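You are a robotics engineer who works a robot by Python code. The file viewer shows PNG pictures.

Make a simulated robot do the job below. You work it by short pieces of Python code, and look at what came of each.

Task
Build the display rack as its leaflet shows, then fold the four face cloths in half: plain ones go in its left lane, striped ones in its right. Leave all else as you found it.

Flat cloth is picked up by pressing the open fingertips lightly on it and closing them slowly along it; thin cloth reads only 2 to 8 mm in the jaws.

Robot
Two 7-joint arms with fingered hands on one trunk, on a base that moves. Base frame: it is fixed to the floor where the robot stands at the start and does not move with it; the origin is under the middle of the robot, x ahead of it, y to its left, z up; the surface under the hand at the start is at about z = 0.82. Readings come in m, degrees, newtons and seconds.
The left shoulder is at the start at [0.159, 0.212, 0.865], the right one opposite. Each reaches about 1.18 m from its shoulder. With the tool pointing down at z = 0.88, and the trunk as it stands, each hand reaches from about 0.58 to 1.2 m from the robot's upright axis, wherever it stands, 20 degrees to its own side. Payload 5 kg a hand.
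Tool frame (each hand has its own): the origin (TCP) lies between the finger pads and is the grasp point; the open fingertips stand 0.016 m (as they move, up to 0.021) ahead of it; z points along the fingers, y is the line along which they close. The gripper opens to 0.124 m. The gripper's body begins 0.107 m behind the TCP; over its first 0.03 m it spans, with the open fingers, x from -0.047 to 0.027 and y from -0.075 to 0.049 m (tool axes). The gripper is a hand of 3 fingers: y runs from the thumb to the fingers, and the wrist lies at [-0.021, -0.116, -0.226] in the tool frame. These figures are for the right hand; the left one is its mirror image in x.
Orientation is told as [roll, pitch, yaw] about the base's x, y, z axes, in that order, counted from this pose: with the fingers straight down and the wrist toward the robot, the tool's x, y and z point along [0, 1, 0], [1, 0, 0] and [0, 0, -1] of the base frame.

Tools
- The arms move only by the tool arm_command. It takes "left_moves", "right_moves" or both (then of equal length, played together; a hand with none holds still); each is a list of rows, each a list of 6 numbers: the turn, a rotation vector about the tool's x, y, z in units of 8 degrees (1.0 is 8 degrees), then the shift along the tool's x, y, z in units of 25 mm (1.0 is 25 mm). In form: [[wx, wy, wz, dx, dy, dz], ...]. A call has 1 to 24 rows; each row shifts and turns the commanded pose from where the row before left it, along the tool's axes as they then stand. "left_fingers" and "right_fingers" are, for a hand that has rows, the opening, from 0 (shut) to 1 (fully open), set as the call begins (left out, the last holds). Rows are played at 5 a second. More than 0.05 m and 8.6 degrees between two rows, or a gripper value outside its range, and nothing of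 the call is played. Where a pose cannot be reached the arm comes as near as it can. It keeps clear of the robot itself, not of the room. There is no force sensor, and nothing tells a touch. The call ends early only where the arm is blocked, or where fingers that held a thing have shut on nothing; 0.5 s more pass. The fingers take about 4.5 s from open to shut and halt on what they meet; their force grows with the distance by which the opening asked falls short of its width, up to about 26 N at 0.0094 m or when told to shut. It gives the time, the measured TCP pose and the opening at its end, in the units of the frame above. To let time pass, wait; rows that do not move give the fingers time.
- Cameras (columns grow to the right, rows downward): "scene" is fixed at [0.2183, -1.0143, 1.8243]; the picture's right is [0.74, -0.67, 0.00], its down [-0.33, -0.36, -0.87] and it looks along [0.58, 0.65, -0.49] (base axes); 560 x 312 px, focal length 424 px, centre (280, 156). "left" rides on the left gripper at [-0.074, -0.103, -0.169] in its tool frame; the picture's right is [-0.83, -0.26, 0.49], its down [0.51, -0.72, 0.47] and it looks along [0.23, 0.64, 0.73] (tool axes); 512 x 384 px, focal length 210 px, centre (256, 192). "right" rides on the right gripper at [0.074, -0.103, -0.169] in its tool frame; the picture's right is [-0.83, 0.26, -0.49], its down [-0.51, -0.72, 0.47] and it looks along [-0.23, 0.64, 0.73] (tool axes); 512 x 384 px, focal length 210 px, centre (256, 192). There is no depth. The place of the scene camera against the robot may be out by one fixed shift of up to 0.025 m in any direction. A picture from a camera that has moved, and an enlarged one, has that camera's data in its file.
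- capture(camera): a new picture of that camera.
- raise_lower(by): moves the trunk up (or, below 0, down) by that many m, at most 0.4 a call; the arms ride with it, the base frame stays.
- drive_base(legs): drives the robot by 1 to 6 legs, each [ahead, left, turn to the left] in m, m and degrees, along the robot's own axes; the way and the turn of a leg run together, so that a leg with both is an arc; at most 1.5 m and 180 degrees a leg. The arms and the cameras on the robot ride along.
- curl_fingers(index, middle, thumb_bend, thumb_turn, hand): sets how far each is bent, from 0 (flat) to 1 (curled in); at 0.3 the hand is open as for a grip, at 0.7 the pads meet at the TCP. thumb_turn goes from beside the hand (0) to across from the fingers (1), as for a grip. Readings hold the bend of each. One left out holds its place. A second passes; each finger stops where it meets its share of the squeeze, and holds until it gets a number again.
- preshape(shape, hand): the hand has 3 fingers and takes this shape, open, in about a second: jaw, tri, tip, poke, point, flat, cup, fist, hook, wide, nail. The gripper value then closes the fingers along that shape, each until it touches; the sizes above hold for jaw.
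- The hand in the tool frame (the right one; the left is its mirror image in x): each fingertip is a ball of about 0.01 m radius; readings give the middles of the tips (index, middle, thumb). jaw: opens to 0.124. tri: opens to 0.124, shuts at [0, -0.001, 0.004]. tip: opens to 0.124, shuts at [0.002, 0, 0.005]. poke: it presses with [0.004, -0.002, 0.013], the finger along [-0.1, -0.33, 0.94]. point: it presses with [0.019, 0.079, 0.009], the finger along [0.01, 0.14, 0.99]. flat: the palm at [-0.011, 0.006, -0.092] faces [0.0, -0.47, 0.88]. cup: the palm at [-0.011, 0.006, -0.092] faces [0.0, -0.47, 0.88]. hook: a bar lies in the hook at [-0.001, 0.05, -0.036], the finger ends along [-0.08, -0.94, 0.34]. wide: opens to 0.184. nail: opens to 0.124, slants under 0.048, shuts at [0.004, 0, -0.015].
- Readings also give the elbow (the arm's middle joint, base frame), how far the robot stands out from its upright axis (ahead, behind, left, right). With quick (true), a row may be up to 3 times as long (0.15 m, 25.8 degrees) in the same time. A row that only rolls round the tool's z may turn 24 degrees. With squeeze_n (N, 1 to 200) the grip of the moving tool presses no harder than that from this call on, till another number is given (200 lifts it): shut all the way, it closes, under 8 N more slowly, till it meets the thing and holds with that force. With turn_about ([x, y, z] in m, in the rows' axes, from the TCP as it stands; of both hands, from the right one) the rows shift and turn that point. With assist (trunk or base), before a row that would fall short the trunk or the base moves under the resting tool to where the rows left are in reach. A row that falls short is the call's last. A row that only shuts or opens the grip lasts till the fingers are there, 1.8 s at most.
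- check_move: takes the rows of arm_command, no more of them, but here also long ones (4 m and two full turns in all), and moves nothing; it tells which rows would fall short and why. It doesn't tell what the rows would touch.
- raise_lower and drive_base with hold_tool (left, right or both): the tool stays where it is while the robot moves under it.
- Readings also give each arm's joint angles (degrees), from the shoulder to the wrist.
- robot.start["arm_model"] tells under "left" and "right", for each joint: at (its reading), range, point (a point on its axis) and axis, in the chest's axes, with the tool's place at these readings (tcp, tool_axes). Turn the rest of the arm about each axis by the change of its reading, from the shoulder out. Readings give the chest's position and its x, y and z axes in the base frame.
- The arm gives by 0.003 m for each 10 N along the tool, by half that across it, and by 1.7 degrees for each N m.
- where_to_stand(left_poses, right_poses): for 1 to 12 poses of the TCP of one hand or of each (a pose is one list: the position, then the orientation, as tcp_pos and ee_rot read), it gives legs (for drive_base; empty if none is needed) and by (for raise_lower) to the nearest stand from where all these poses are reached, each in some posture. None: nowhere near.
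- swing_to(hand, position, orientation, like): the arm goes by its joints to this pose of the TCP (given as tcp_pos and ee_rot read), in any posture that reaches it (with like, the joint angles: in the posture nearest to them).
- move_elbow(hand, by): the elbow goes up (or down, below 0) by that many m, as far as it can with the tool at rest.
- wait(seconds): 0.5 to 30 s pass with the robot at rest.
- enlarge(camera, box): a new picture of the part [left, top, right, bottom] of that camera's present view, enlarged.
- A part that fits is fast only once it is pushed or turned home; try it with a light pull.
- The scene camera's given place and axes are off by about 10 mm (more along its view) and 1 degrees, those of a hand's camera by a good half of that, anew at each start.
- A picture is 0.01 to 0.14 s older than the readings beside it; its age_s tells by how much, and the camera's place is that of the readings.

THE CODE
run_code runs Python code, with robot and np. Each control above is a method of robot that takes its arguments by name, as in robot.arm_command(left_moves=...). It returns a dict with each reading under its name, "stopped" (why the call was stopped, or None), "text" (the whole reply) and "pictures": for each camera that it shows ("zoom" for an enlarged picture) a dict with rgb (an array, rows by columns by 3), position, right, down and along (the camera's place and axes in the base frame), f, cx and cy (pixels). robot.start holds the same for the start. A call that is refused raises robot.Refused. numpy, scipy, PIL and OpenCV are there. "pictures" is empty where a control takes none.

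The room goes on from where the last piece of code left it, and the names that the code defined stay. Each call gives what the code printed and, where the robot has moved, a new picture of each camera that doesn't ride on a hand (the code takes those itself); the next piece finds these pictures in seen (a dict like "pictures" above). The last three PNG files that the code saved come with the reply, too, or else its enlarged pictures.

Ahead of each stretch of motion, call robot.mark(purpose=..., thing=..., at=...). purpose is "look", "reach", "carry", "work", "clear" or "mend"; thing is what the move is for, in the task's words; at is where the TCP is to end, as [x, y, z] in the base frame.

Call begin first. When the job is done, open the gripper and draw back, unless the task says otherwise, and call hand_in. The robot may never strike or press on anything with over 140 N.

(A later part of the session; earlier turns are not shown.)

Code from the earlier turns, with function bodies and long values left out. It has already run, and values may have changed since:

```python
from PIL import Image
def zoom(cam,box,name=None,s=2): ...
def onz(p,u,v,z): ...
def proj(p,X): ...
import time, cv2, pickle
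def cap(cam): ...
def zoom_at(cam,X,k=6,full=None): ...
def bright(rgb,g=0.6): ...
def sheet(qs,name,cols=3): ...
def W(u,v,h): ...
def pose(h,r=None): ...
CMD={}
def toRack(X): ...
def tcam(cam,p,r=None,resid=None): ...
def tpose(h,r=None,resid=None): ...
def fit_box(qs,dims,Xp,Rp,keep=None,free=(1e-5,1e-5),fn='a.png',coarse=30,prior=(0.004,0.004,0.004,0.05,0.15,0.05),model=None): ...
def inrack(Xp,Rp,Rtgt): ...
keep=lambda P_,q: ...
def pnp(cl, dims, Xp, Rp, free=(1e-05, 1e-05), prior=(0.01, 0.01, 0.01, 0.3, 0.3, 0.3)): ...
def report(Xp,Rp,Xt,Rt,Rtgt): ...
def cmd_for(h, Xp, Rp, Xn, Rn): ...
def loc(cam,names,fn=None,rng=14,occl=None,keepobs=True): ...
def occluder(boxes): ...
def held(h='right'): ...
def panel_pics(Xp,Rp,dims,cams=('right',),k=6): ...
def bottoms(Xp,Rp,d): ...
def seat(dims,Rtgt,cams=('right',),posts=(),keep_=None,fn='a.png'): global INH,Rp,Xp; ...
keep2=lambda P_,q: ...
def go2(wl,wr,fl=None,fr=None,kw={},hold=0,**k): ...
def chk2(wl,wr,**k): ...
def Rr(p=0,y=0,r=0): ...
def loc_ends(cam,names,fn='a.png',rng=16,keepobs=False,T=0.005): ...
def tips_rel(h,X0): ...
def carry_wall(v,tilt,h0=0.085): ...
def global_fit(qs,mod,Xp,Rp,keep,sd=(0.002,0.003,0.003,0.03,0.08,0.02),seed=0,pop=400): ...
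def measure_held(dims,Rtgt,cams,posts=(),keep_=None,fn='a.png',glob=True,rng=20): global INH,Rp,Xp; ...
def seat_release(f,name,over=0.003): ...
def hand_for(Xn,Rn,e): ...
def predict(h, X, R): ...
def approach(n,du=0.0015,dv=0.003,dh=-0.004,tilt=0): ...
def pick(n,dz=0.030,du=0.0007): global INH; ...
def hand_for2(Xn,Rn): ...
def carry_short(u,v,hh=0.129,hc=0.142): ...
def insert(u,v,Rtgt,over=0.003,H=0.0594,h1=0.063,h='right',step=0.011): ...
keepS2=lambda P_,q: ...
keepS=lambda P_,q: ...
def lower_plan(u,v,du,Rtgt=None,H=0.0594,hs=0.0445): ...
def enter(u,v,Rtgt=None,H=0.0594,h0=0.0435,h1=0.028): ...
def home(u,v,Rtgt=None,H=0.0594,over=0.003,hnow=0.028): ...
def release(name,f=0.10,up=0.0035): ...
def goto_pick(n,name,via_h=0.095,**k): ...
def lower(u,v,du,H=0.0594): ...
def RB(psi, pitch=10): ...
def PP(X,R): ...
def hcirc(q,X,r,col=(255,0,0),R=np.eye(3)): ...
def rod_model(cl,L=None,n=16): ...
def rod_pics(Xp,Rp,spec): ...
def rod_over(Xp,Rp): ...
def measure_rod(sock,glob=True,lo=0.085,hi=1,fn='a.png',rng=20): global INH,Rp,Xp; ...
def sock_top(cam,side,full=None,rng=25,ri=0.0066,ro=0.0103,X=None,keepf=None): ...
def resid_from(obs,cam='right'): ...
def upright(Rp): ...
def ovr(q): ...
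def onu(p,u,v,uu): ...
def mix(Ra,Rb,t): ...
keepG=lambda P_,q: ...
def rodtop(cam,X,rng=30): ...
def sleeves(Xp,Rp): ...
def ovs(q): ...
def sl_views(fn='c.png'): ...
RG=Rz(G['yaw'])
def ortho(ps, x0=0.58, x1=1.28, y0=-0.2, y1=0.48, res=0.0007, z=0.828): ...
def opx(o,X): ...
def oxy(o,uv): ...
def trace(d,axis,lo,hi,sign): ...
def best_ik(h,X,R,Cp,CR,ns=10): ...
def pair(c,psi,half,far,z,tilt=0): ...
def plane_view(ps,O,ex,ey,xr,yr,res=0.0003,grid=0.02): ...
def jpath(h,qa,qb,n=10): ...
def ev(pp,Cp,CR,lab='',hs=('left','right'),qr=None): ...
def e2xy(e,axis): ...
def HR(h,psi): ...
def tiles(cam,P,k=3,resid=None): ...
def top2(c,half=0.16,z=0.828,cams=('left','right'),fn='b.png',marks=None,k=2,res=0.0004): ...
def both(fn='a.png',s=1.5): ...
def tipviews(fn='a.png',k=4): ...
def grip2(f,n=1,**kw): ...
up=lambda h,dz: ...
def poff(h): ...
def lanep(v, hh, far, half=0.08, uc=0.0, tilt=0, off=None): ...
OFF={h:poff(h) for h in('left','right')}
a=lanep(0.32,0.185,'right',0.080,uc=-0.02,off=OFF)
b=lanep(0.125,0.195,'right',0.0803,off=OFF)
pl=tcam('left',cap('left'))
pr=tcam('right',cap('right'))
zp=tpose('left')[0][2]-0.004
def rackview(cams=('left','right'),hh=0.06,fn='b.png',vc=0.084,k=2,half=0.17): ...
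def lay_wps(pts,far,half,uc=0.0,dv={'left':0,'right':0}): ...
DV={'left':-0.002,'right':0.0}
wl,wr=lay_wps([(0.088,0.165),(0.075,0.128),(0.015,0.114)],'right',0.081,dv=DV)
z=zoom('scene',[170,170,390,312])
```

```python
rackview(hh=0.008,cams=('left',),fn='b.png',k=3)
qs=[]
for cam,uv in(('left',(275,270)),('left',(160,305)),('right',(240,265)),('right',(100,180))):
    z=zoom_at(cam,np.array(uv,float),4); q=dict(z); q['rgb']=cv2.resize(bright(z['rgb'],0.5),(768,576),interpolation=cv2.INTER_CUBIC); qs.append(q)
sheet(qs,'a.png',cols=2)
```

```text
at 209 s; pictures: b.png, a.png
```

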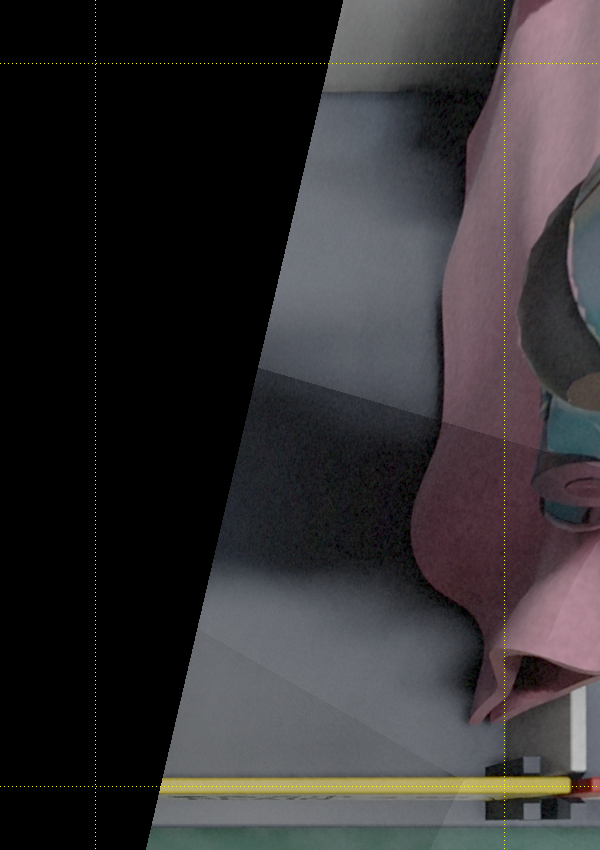

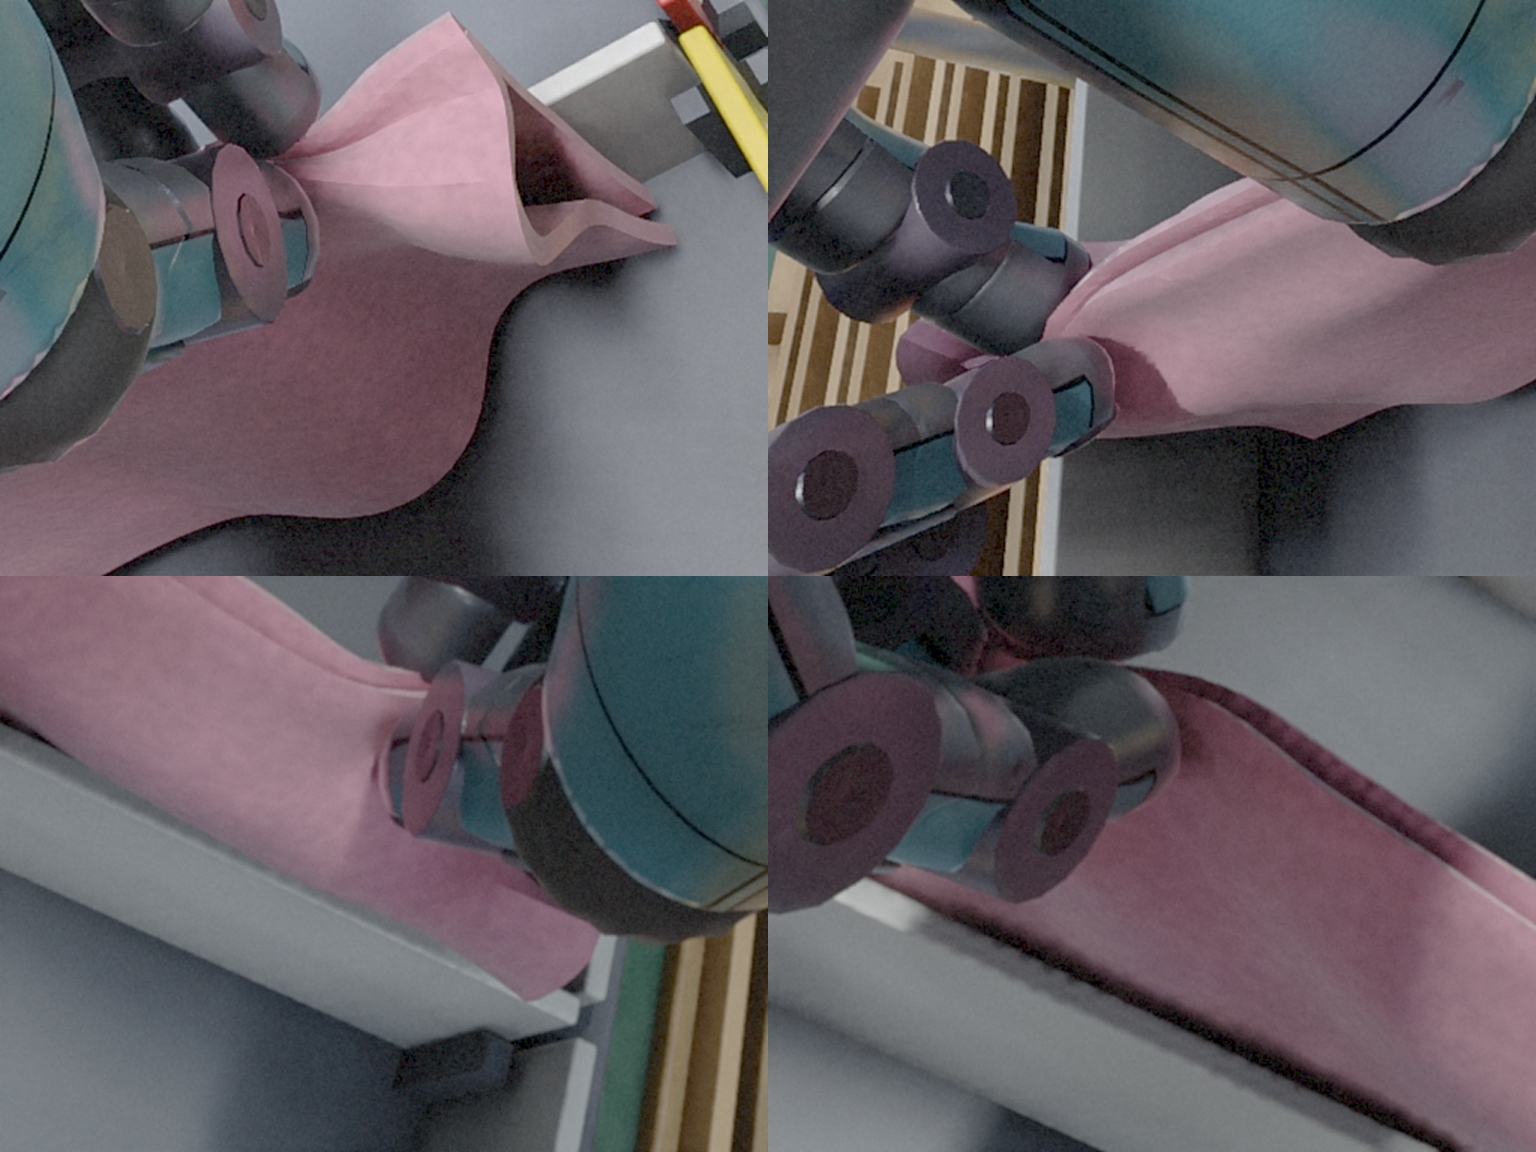

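```python
wl,wr=lay_wps([(0.035,0.110),(0.065,0.100),(0.090,0.080),(0.103,0.058)],'right',0.081,dv=DV)
go2(wl,wr,step=0.016,blend=0.01)
both('a.png'); z=zoom('scene',[170,170,390,312]); Image.fromarray(bright(z['rgb'],0.7)).resize((1320,852),Image.BICUBIC).save('b.png')
rackview(hh=0.006,fn='c.png',k=2)
```

```text
t=211.6 left [ 0.7252 -0.2333  0.8992] [0.5, -0.8, -93.2] gap 0.0 off [-0.3558  0.7074  0.9669] mm [-0.  -0.5 -0.1] q [119.5, 25.5, -89.9, 105.5, 92.0, -52.0, -9.2] elbz 1.1291
t=211.6 right [ 0.8867 -0.2266  0.8952] [0.1, -0.7, 86.7] gap 0.0 off [-0.7902 -0.4785 -1.3085] mm [-0.1  0.1 -0.2] q [124.1, 43.3, -96.5, 83.6, -55.6, 63.7, 118.3] elbz 1.1601
at 212 s; pictures: scene, a.png, b.png, c.png
```

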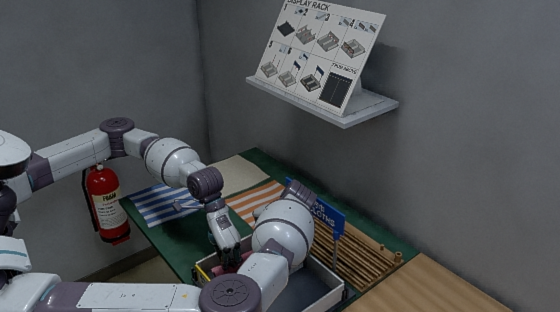

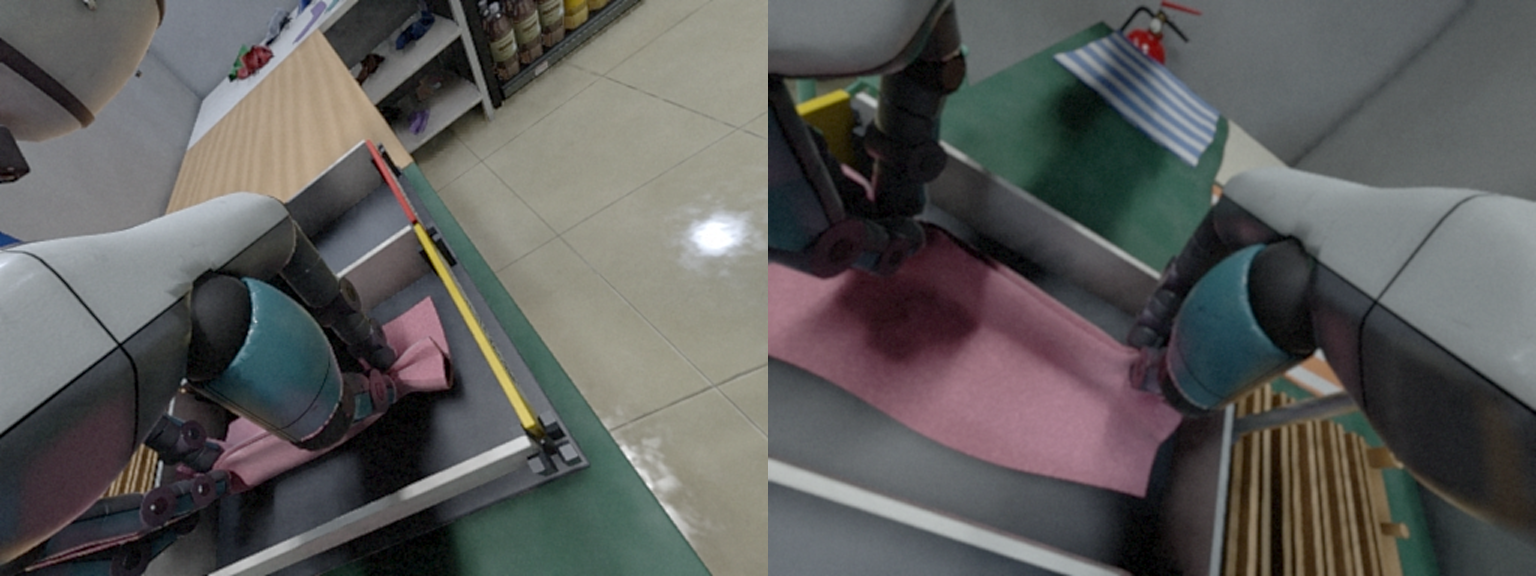

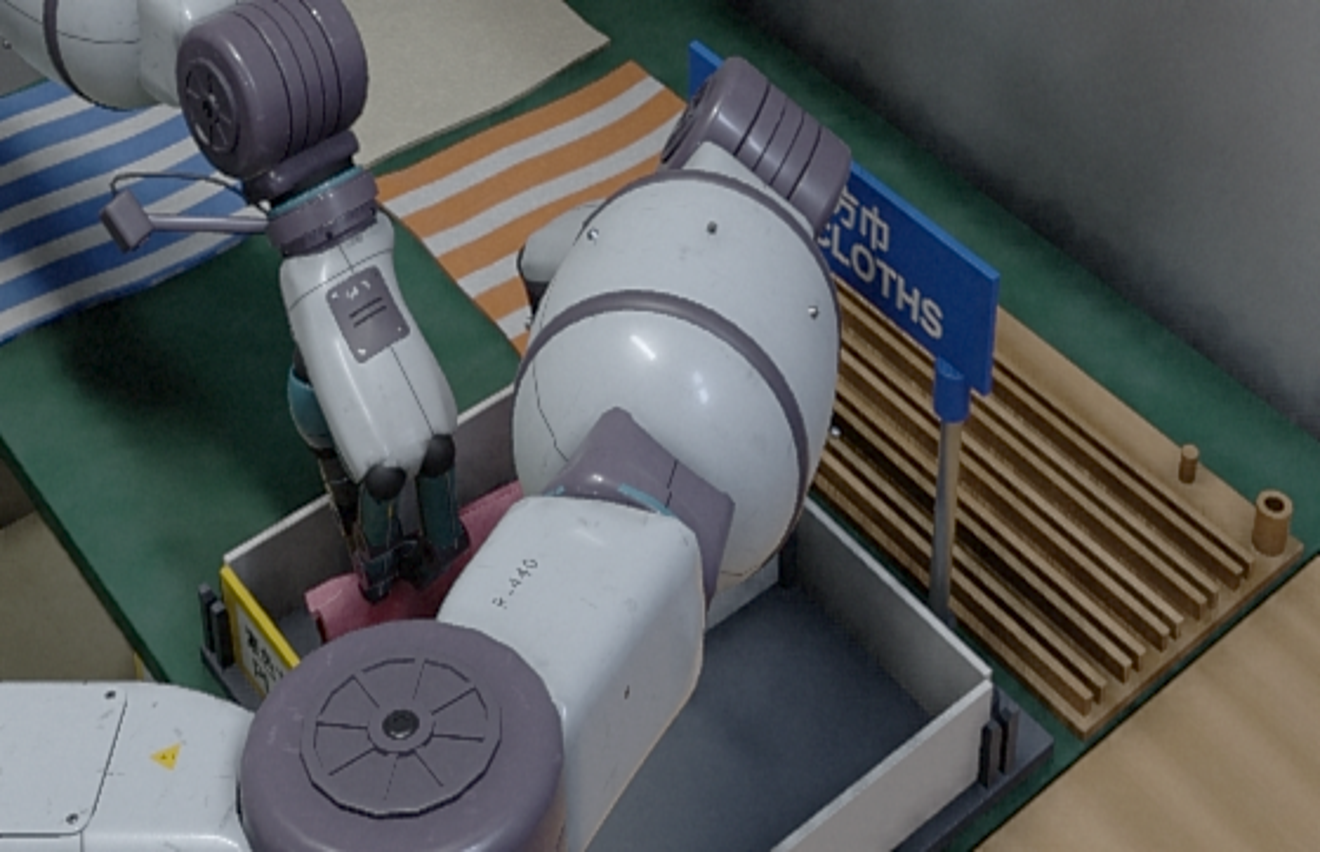

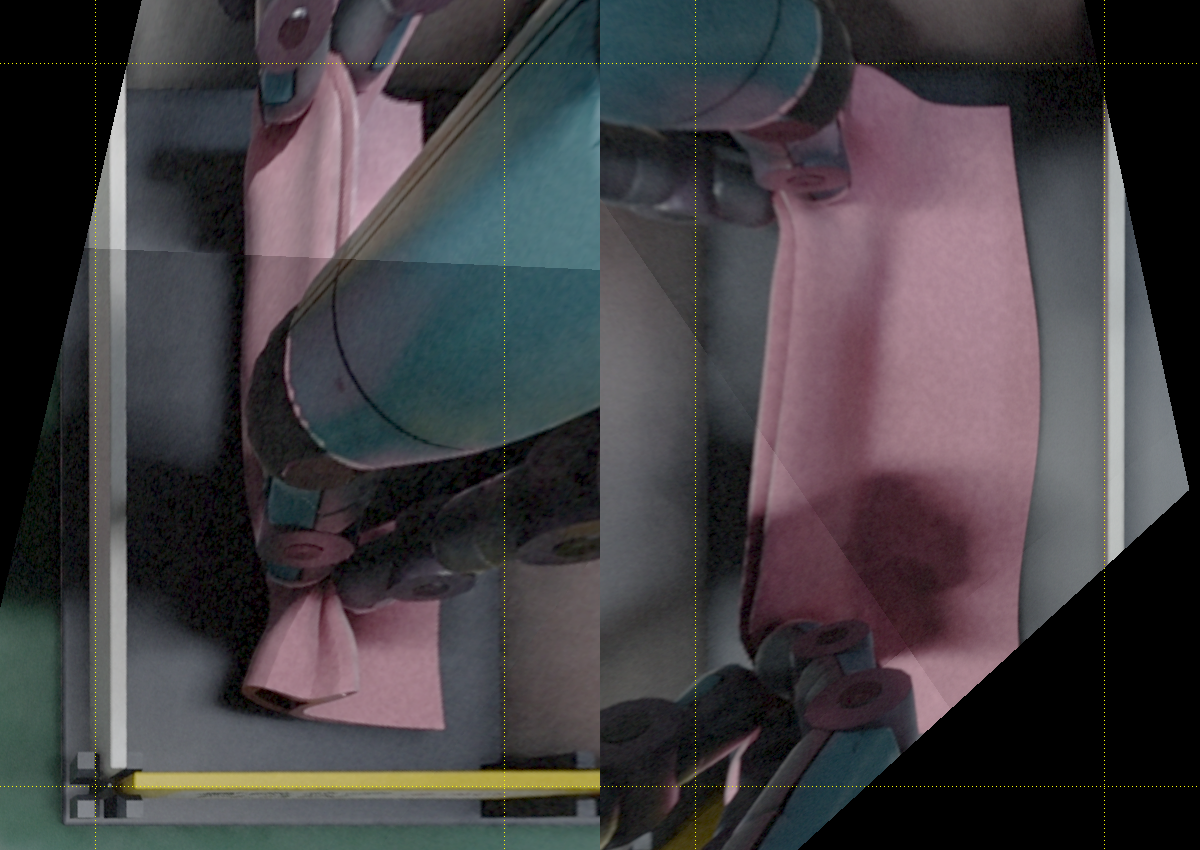

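```python
wl,wr=lay_wps([(0.1155,0.044)],'right',0.081,dv={'left':0.0,'right':0.0})
go2(wl,wr,n=3)
robot.mark(purpose='clear',thing='pink face cloth',at=W(0,0.13,0.16).tolist())
grip2(0.13,n=1)
both('a.png'); rackview(hh=0.006,fn='c.png',k=2)
```

```text
t=212.6 left [ 0.7263 -0.2189  0.8853] [0.4, -0.9, -93.1] gap 0.0 off [0.1264 0.5825 1.1083] mm [-0.1 -0.4 -0. ] q [118.3, 27.1, -90.2, 106.4, 91.4, -51.4, -10.2] elbz 1.1201
t=212.6 right [ 0.8872 -0.2132  0.8813] [0.1, -0.7, 86.7] gap 0.0 off [-0.84    0.4584 -1.2019] mm [-0.1  0.1 -0.2] q [123.2, 42.3, -96.8, 83.8, -56.2, 62.2, 118.8] elbz 1.1539
t=213.9 left [ 0.7249 -0.2195  0.8847] [0.3, -0.8, -93.1] gap 0.018 off [-1.2736 -0.0175  0.5083] mm [-0.  -0.3 -0. ] q [118.3, 27.1, -90.3, 106.5, 91.3, -51.4, -10.0] elbz 1.1201
t=213.9 right [ 0.8886 -0.2156  0.8826] [-0.1, -0.9, 86.9] gap 0.0163 off [ 0.56   -1.9416  0.0981] mm [ 0.1 -0.1 -0. ] q [123.2, 42.4, -96.5, 83.5, -56.1, 62.4, 118.2] elbz 1.1529
[[-0.0085, 0.0181, 0.0054], [0.0152, 0.0177, 0.0051], [-0.0005, -0.019, 0.0027]] [[0.0081, 0.0185, 0.0049], [-0.0145, 0.0169, 0.004], [0.0, -0.0188, 0.0047]]
at 214 s; pictures: scene, a.png, c.png
```

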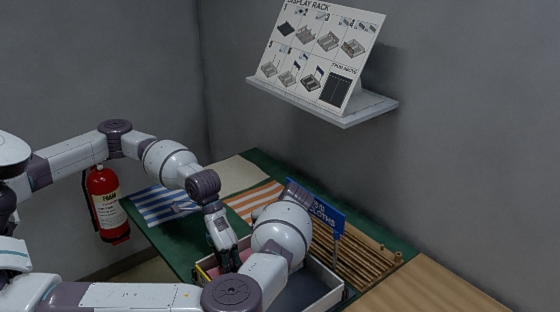

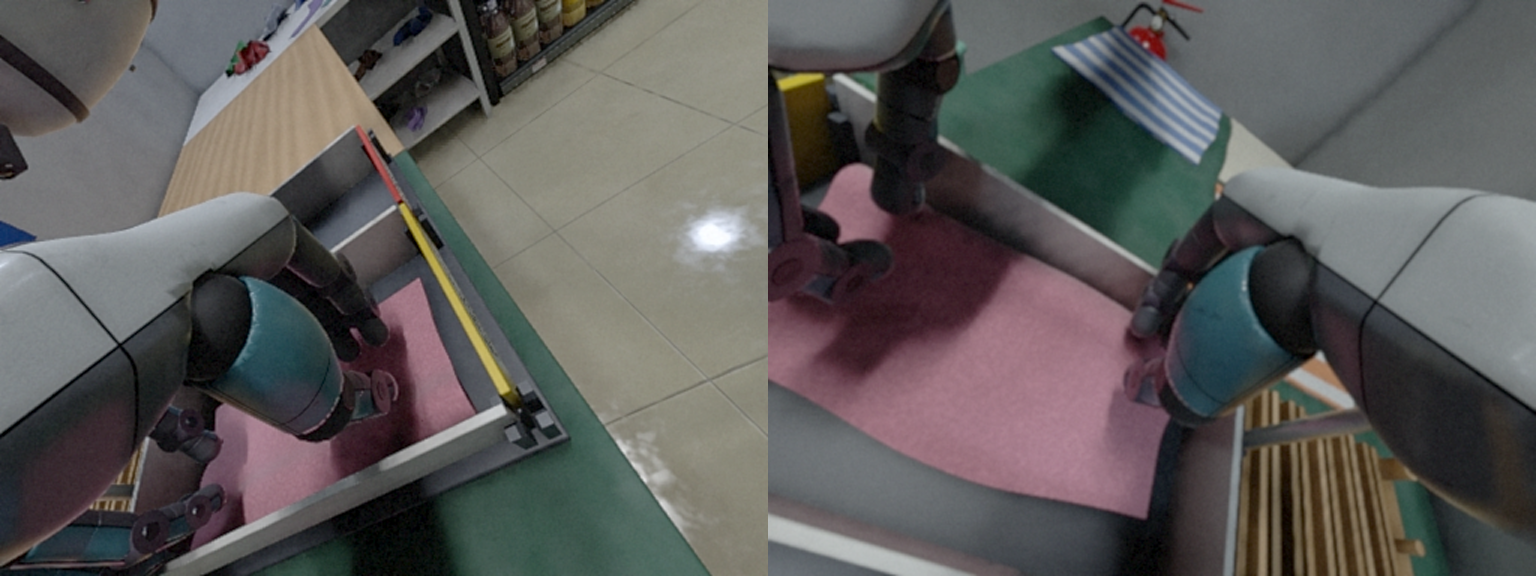

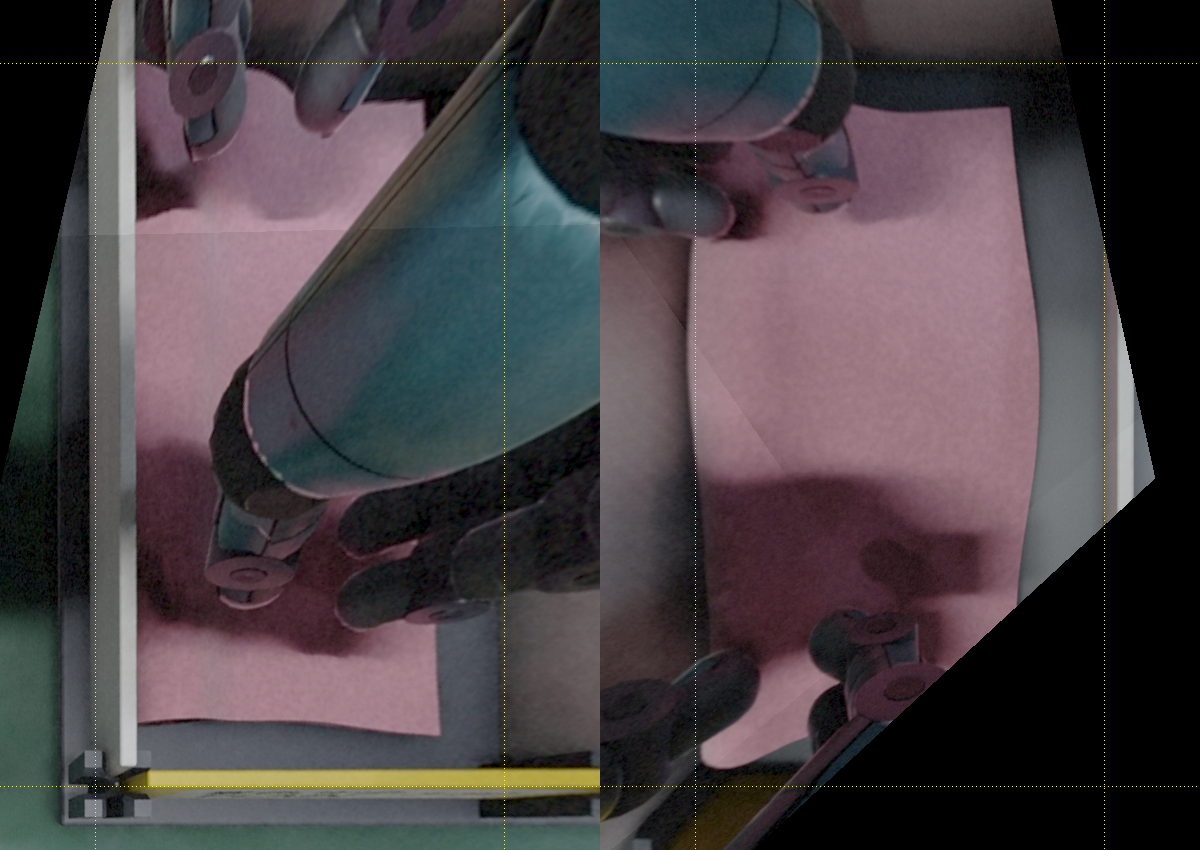

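```python
OFF={h:np.array([0,0,0.004]) for h in('left','right')}
wl,wr=lay_wps([(0.107,0.075),(0.112,0.15)],'right',0.081)
go2(wl,wr,fl=0.45,fr=0.45,step=0.03,blend=0.01)
both('a.png'); rackview(hh=0.008,fn='c.png',k=2)
```

```text
t=215.4 left [ 0.7252 -0.2116  0.9908] [0.3, -0.8, -93.1] gap 0.0535 off [-1.3632  0.0314  0.7799] mm [-0.  -0.3 -0. ] q [124.7, 27.8, -85.2, 106.8, 98.9, -57.5, -9.5] elbz 1.175
t=215.4 right [ 0.8881 -0.2219  0.9883] [-0.1, -0.8, 87.1] gap 0.0548 off [ 0.5223 -0.249  -0.129 ] mm [-0.  -0.1  0.2] q [129.6, 42.8, -94.0, 83.2, -53.6, 69.3, 121.7] elbz 1.199
at 215 s; pictures: scene, a.png, c.png
```

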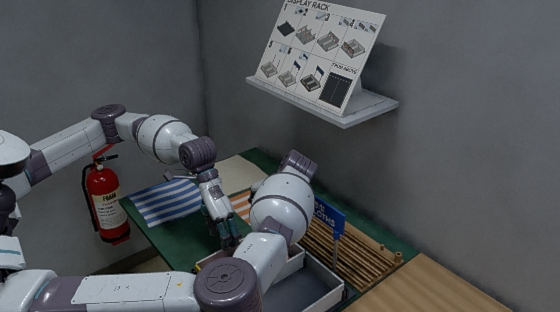

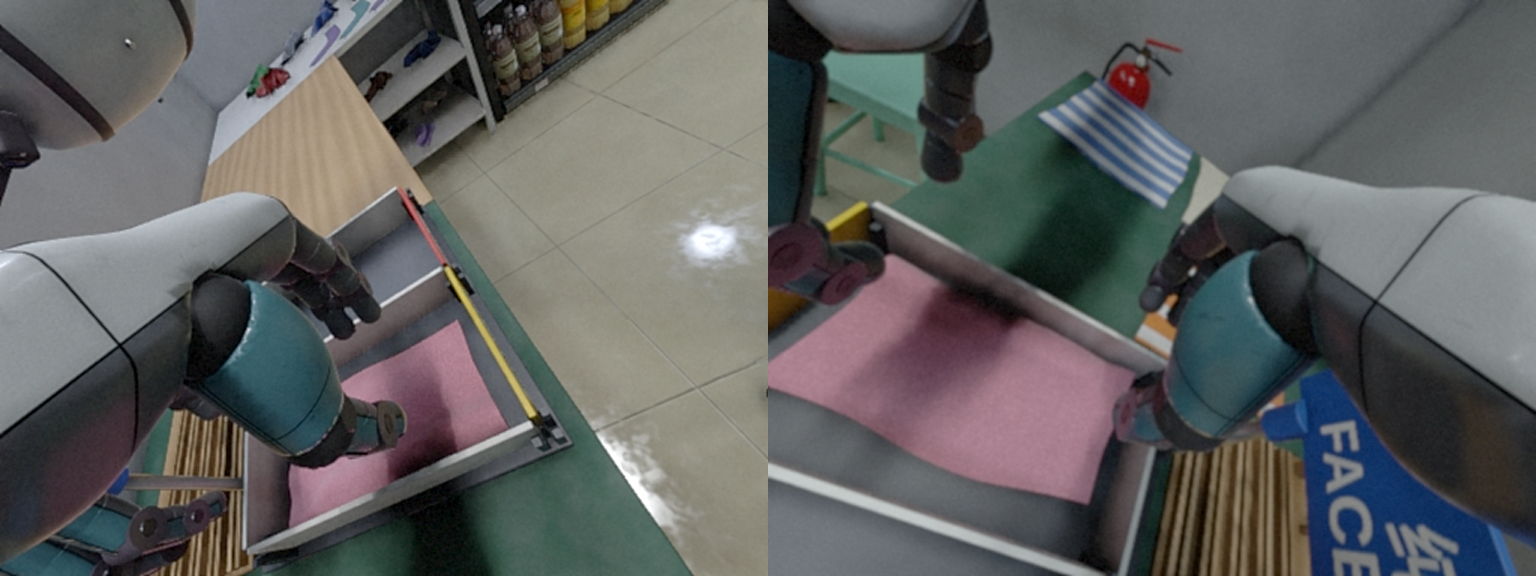

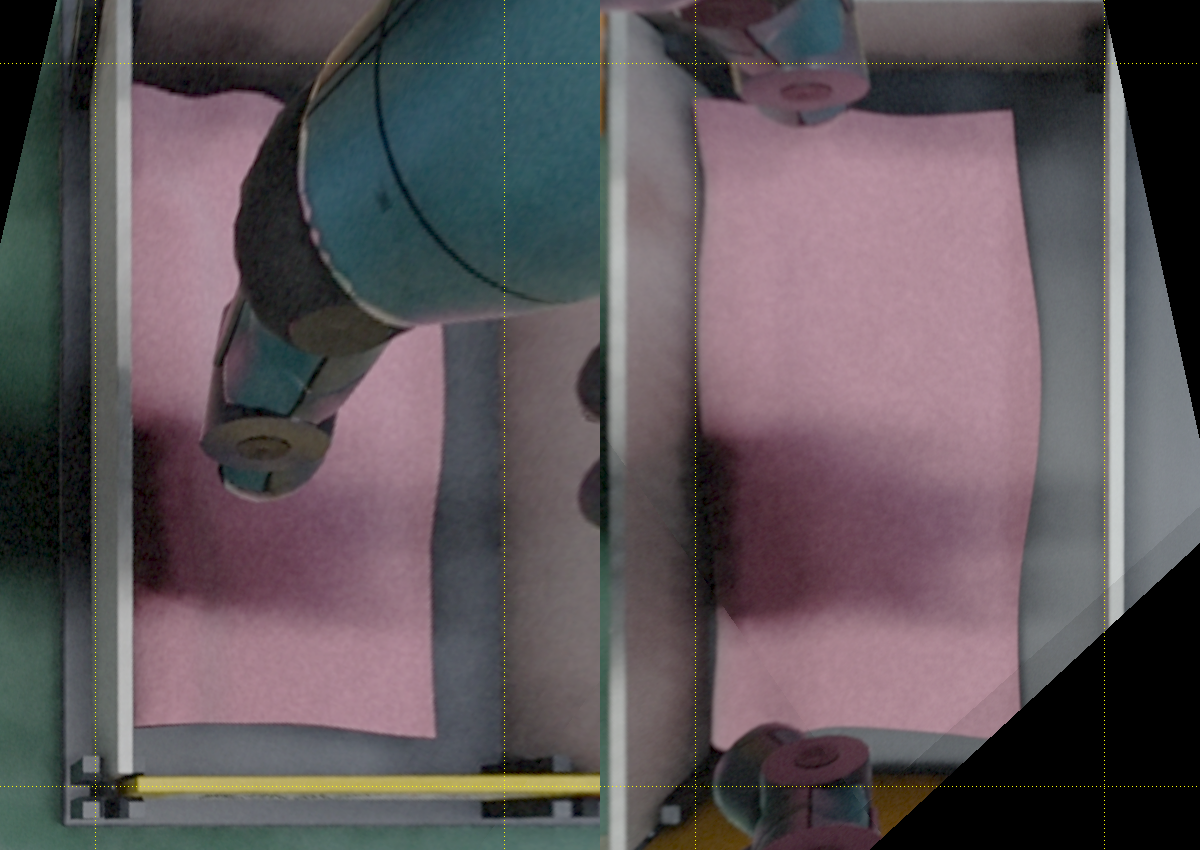

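```python
def zs(items,fn='a.png',cols=2,size=(768,576),g=0.5):
    qs=[]
    for cam,X,k in items:
        f_=cap(cam); uv=proj(tcam(cam,f_),X) if len(X)==3 else np.array(X,float); z=zoom_at(cam,uv,k,f_); q=dict(z); q['rgb']=cv2.resize(bright(z['rgb'],g),size,interpolation=cv2.INTER_CUBIC); qs.append(q)
    sheet(qs,fn,cols=cols)
zs([('left',W(-0.125,0.055,0.005),6),('left',W(-0.125,0.12,0.005),6),('right',W(0.1,0.035,0.005),5),('right',W(-0.07,0.035,0.005),4)])
z=zoom_at('scene',proj(tcam('scene',cap('scene')),W(-0.1,0.1,0)),6); Image.fromarray(bright(z['rgb'],0.6)).resize((1120,624),Image.BICUBIC).save('b.png')
```

```text
at 215 s; pictures: a.png, b.png
```

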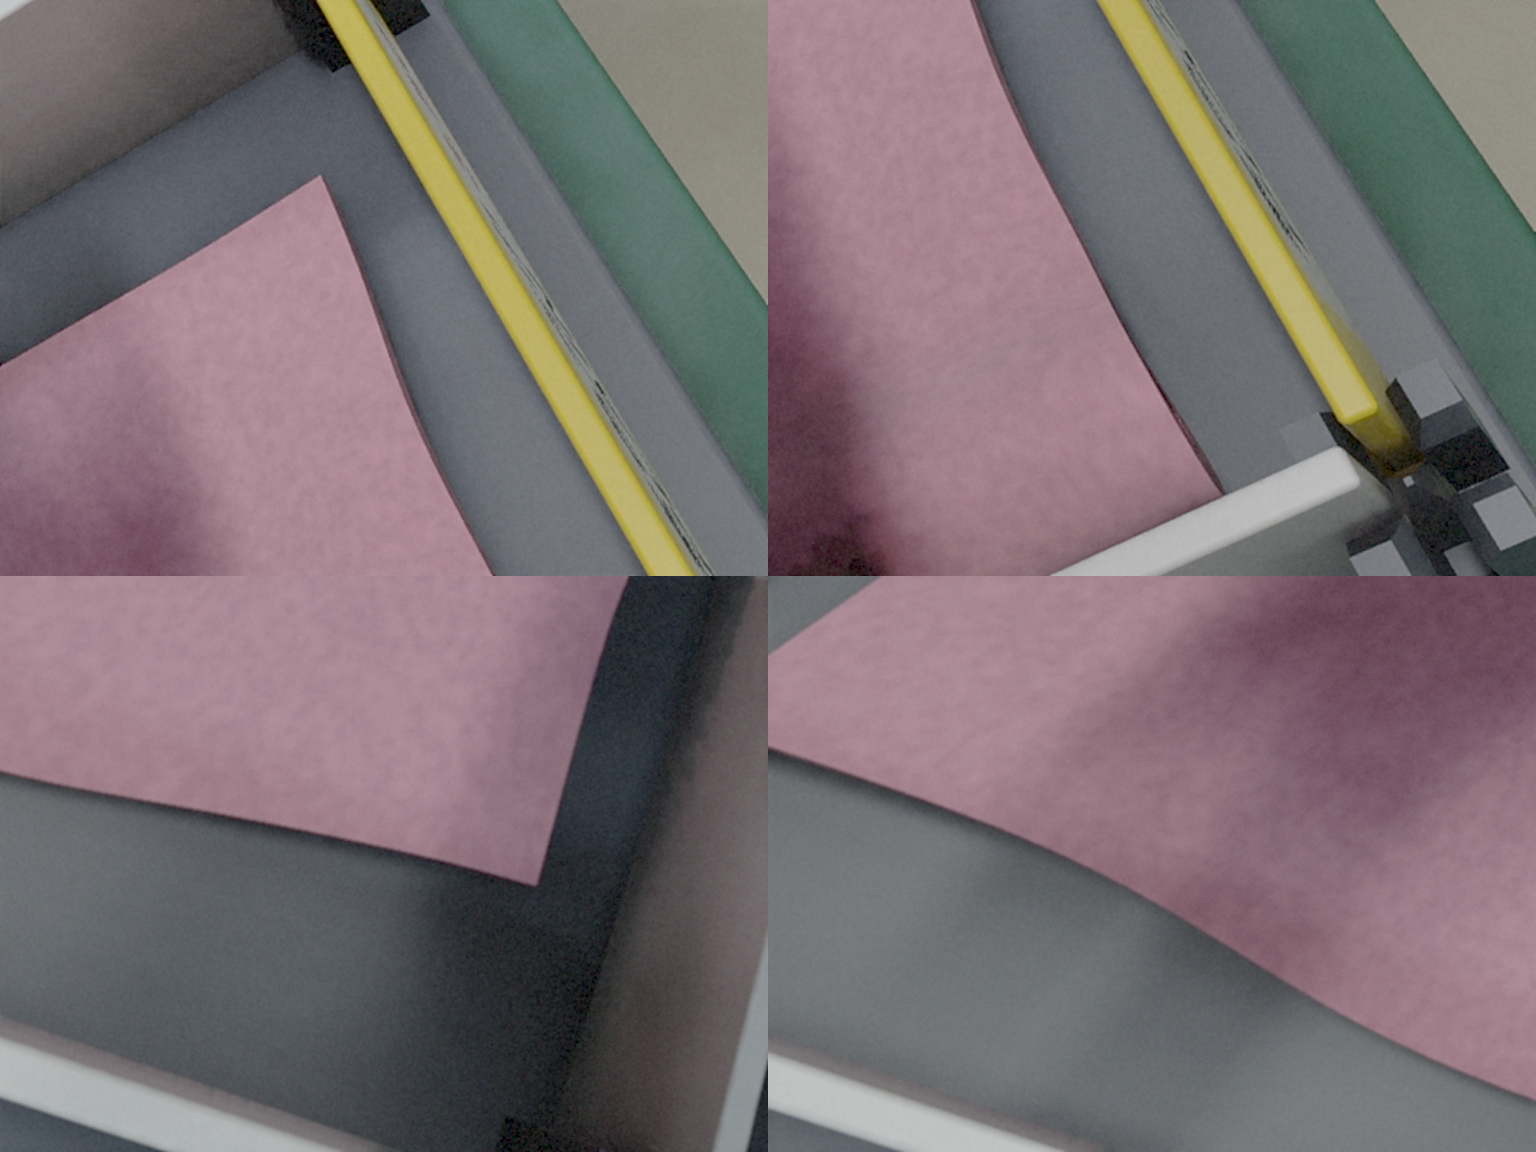

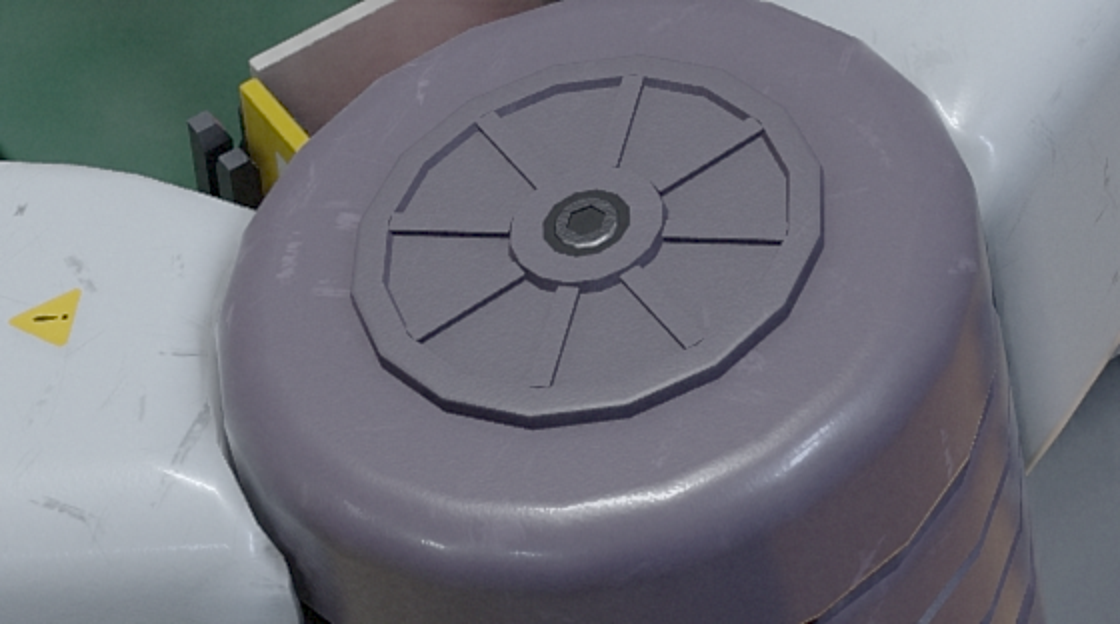

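```python
fS=cap('scene'); 
cb=(0.813,0.281)
def stations(c,psi,half,far):
    d=np.array([np.cos(np.radians(psi)),np.sin(np.radians(psi)),0]); c=np.array([c[0],c[1],0.828]); s=1 if far=='left' else -1
    return {'left':c+s*half*d,'right':c-s*half*d}
def marks(ST,psi):
    n=np.array([-np.sin(np.radians(psi)),np.cos(np.radians(psi)),0]); d=np.array([n[1],-n[0],0]); c=(ST['left']+ST['right'])/2
    return [ST[h]+s*0.125*n for h in ST for s in(-1,0,1)]+[c+0.125*d,c-0.125*d]
psi=-6.7; ST=stations(cb,psi,0.088,'right')
OO=top2(cb,cams=('scene','right'),marks=marks(ST,psi),fn='b.png',k=4)
hov=lambda h,z:(np.array([ST[h][0],ST[h][1],z]),HR(h,psi))
wl=[(CMD['left'][0]+[0,0.12,-0.005],CMD['left'][1]),(hov('left',0.91)[0]-[0,0.04,0],HR('left',psi)),hov('left',0.868)]
wr=[(CMD['right'][0]+[0,0.12,-0.005],CMD['right'][1]),(hov('right',0.91)[0]-[0,0.04,0],HR('right',psi)),hov('right',0.868)]
chk2(wl,wr)
```

```text
16 every row is in reach
left fingertips at the last pose, as now bent (base frame): [[0.711, 0.256, 0.864], [0.735, 0.253, 0.864], [0.729, 0.329, 0.865]]
right fingertips at the last pose, as now bent (base frame): [[0.897, 0.308, 0.863], [0.92, 0.307, 0.863], [0.896, 0.232, 0.863]]
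at 215 s; pictures: scene, b.png
```

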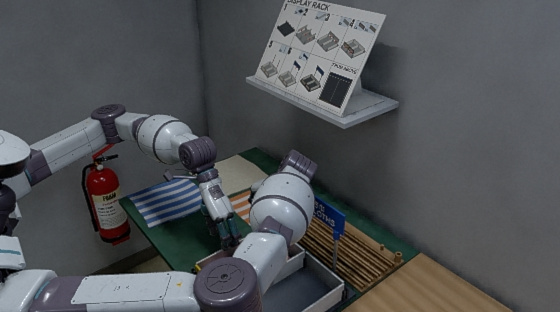

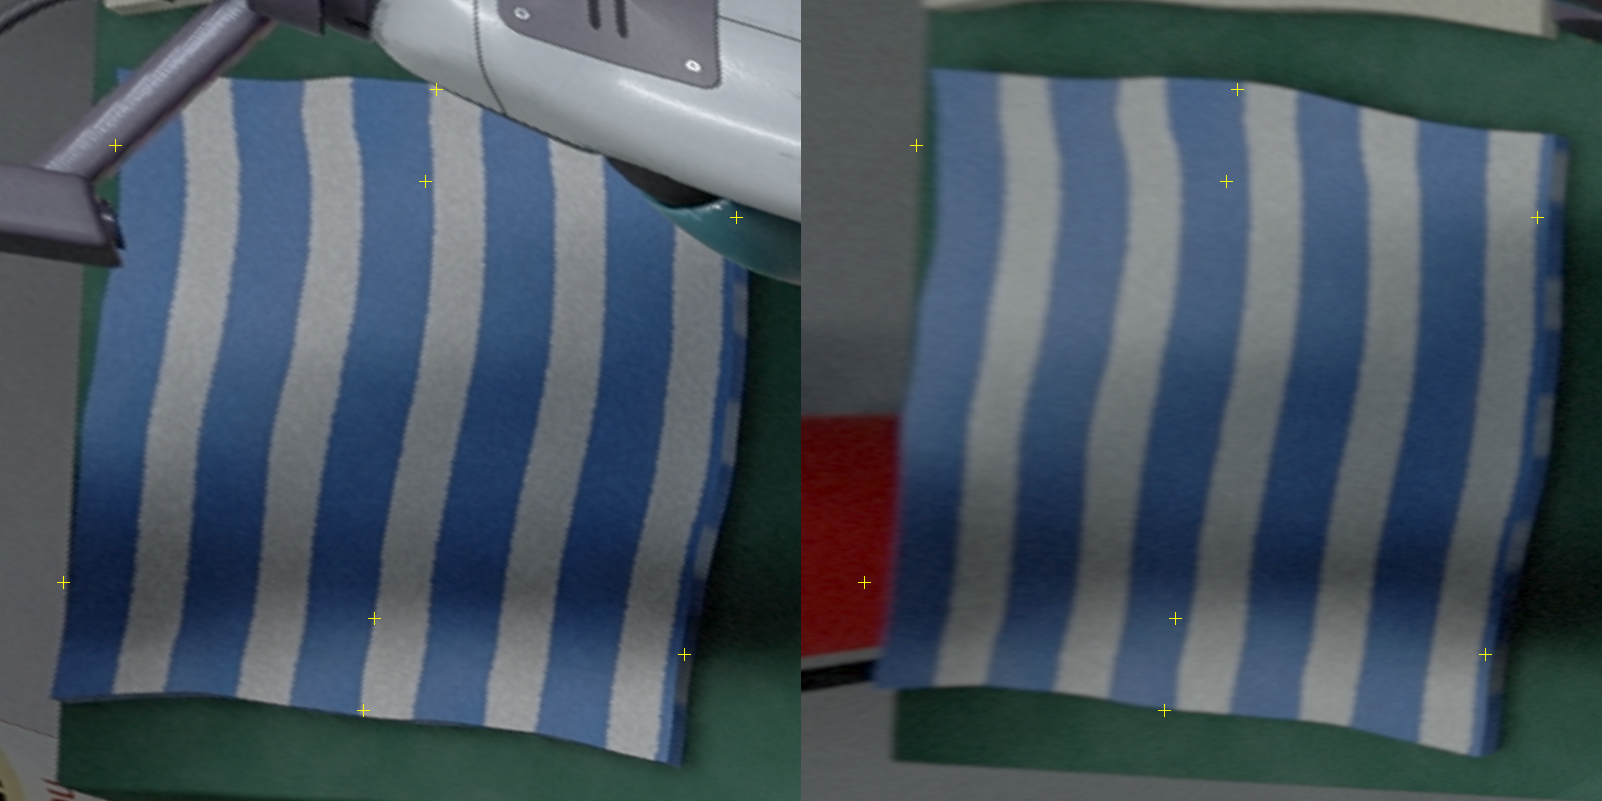

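```python
robot.mark(purpose='reach',thing='blue-striped face cloth',at=[0.813,0.281,0.836])
go2(wl,wr)
mk=[tpose(h)[0]+s*0.125*pose(h)[1][:,1] for h in('left','right') for s in(-1,0,1)]
OO=top2(cb,marks=mk,fn='b.png',k=2)
z=zoom('scene',[180,160,400,312]); Image.fromarray(bright(z['rgb'],0.7)).resize((1320,912),Image.BICUBIC).save('a.png')
```

```text
t=219.1 left [0.725  0.2917 0.8685] [-0.1, -0.8, -96.7] gap 0.0537 off [-0.601  0.433  0.5  ] mm [ 0.   0.1 -0. ] q [110.2, 79.6, -83.7, 110.9, 120.5, -68.0, -67.8] elbz 1.1321
t=219.1 right [0.9005 0.2703 0.867 ] [0.1, -0.7, 83.5] gap 0.0548 off [ 0.101 -0.433 -1.   ] mm [-0.1  0.1  0.2] q [122.6, -3.4, -98.7, 62.6, -66.9, 48.6, 148.0] elbz 1.1479
at 219 s; pictures: scene, b.png, a.png
```

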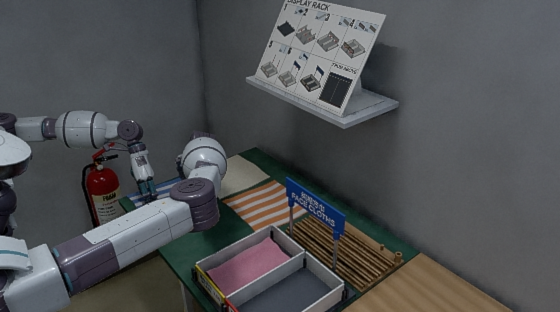

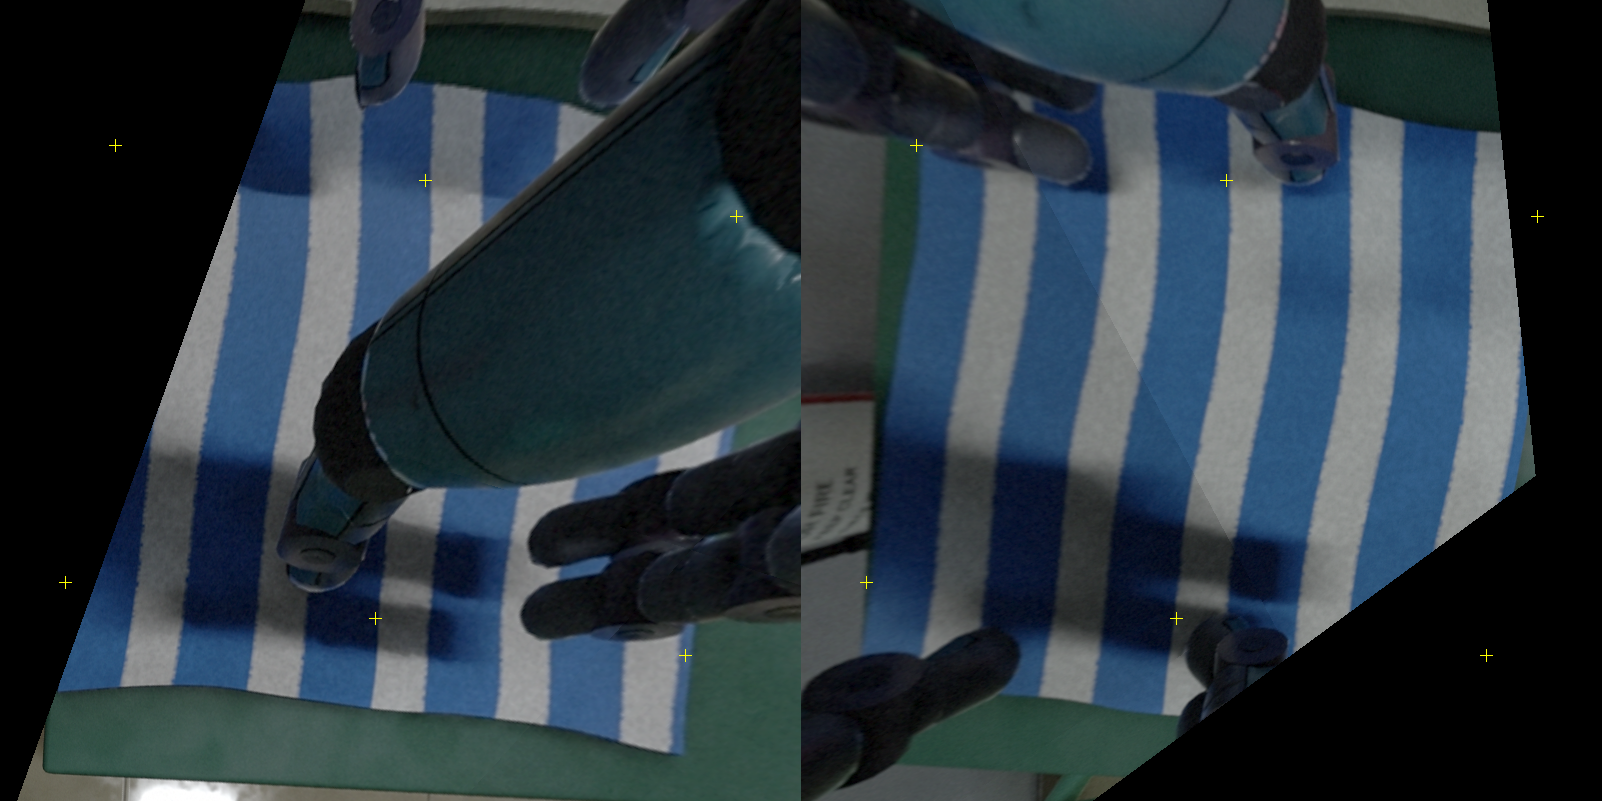

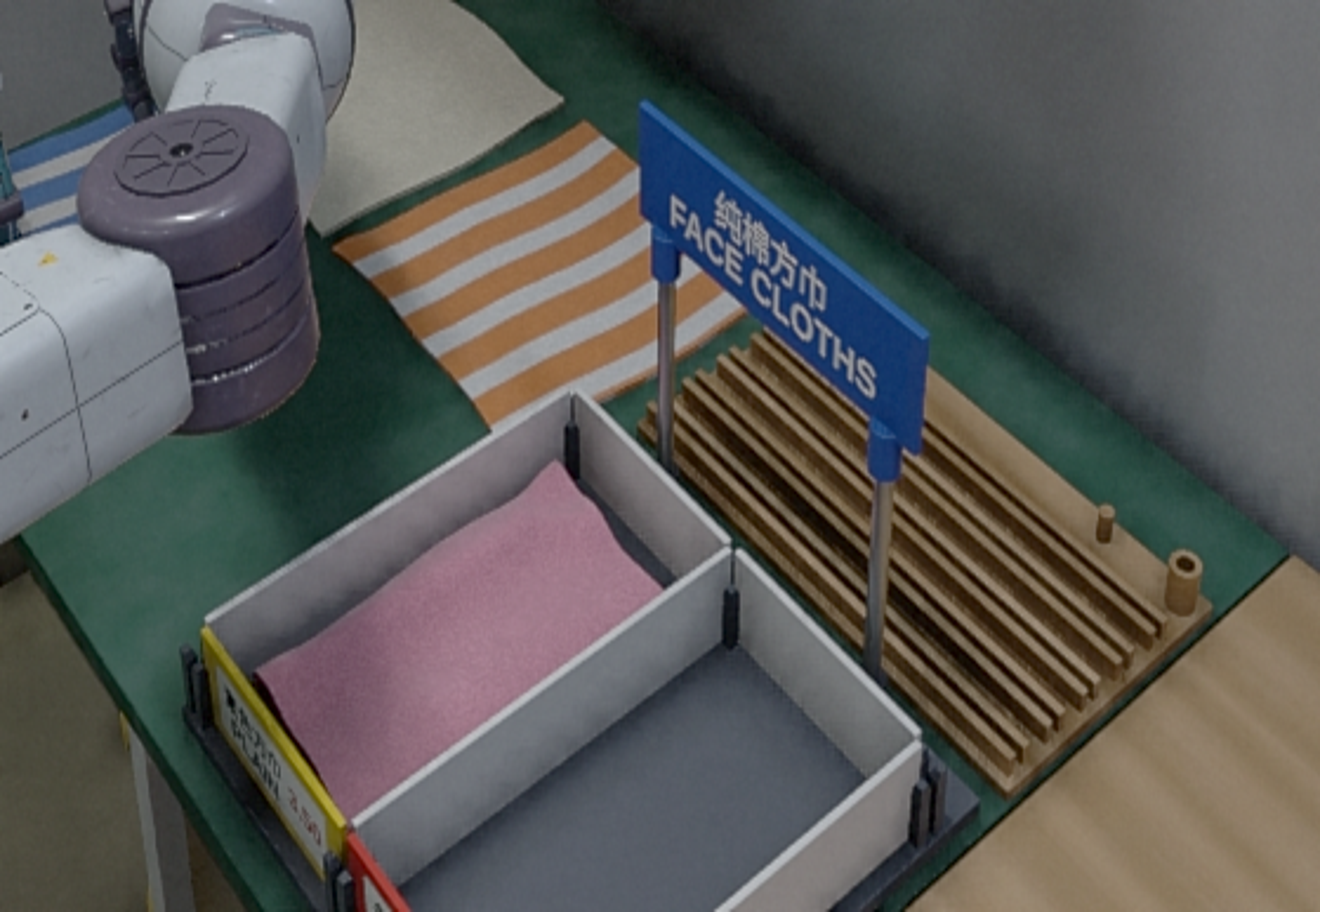

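```python
def touch(zl=0.8327,zr=0.8345,dl=(0,0),dr=(0,0),n=4):
    z0={h:(pose(h)[0]-CMD[h][0])[2] for h in('left','right')}
    go2([(np.array([CMD['left'][0][0]+dl[0],CMD['left'][0][1]+dl[1],zl]),CMD['left'][1])],[(np.array([CMD['right'][0][0]+dr[0],CMD['right'][0][1]+dr[1],zr]),CMD['right'][1])],n=n)
    print('press mm',{h:round(((pose(h)[0]-CMD[h][0])[2]-z0[h])*1000,1) for h in z0})
touch()
```

```text
t=220.4 left [0.7244 0.2919 0.8353] [0.0, -0.6, -96.7] gap 0.054 off [-1.201  0.633  2.6  ] mm [ 0.2 -0.   0. ] q [107.7, 79.0, -85.1, 110.2, 119.3, -65.1, -69.8] elbz 1.1259
t=220.4 right [0.9005 0.2701 0.8365] [0.0, -0.7, 83.5] gap 0.055 off [ 0.101 -0.633  2.   ] mm [-0.1  0.   0.2] q [118.5, -3.5, -96.5, 61.7, -71.5, 49.0, 147.8] elbz 1.1169
press mm {'left': np.float64(2.1), 'right': np.float64(3.0)}
at 220 s; pictures: scene
```

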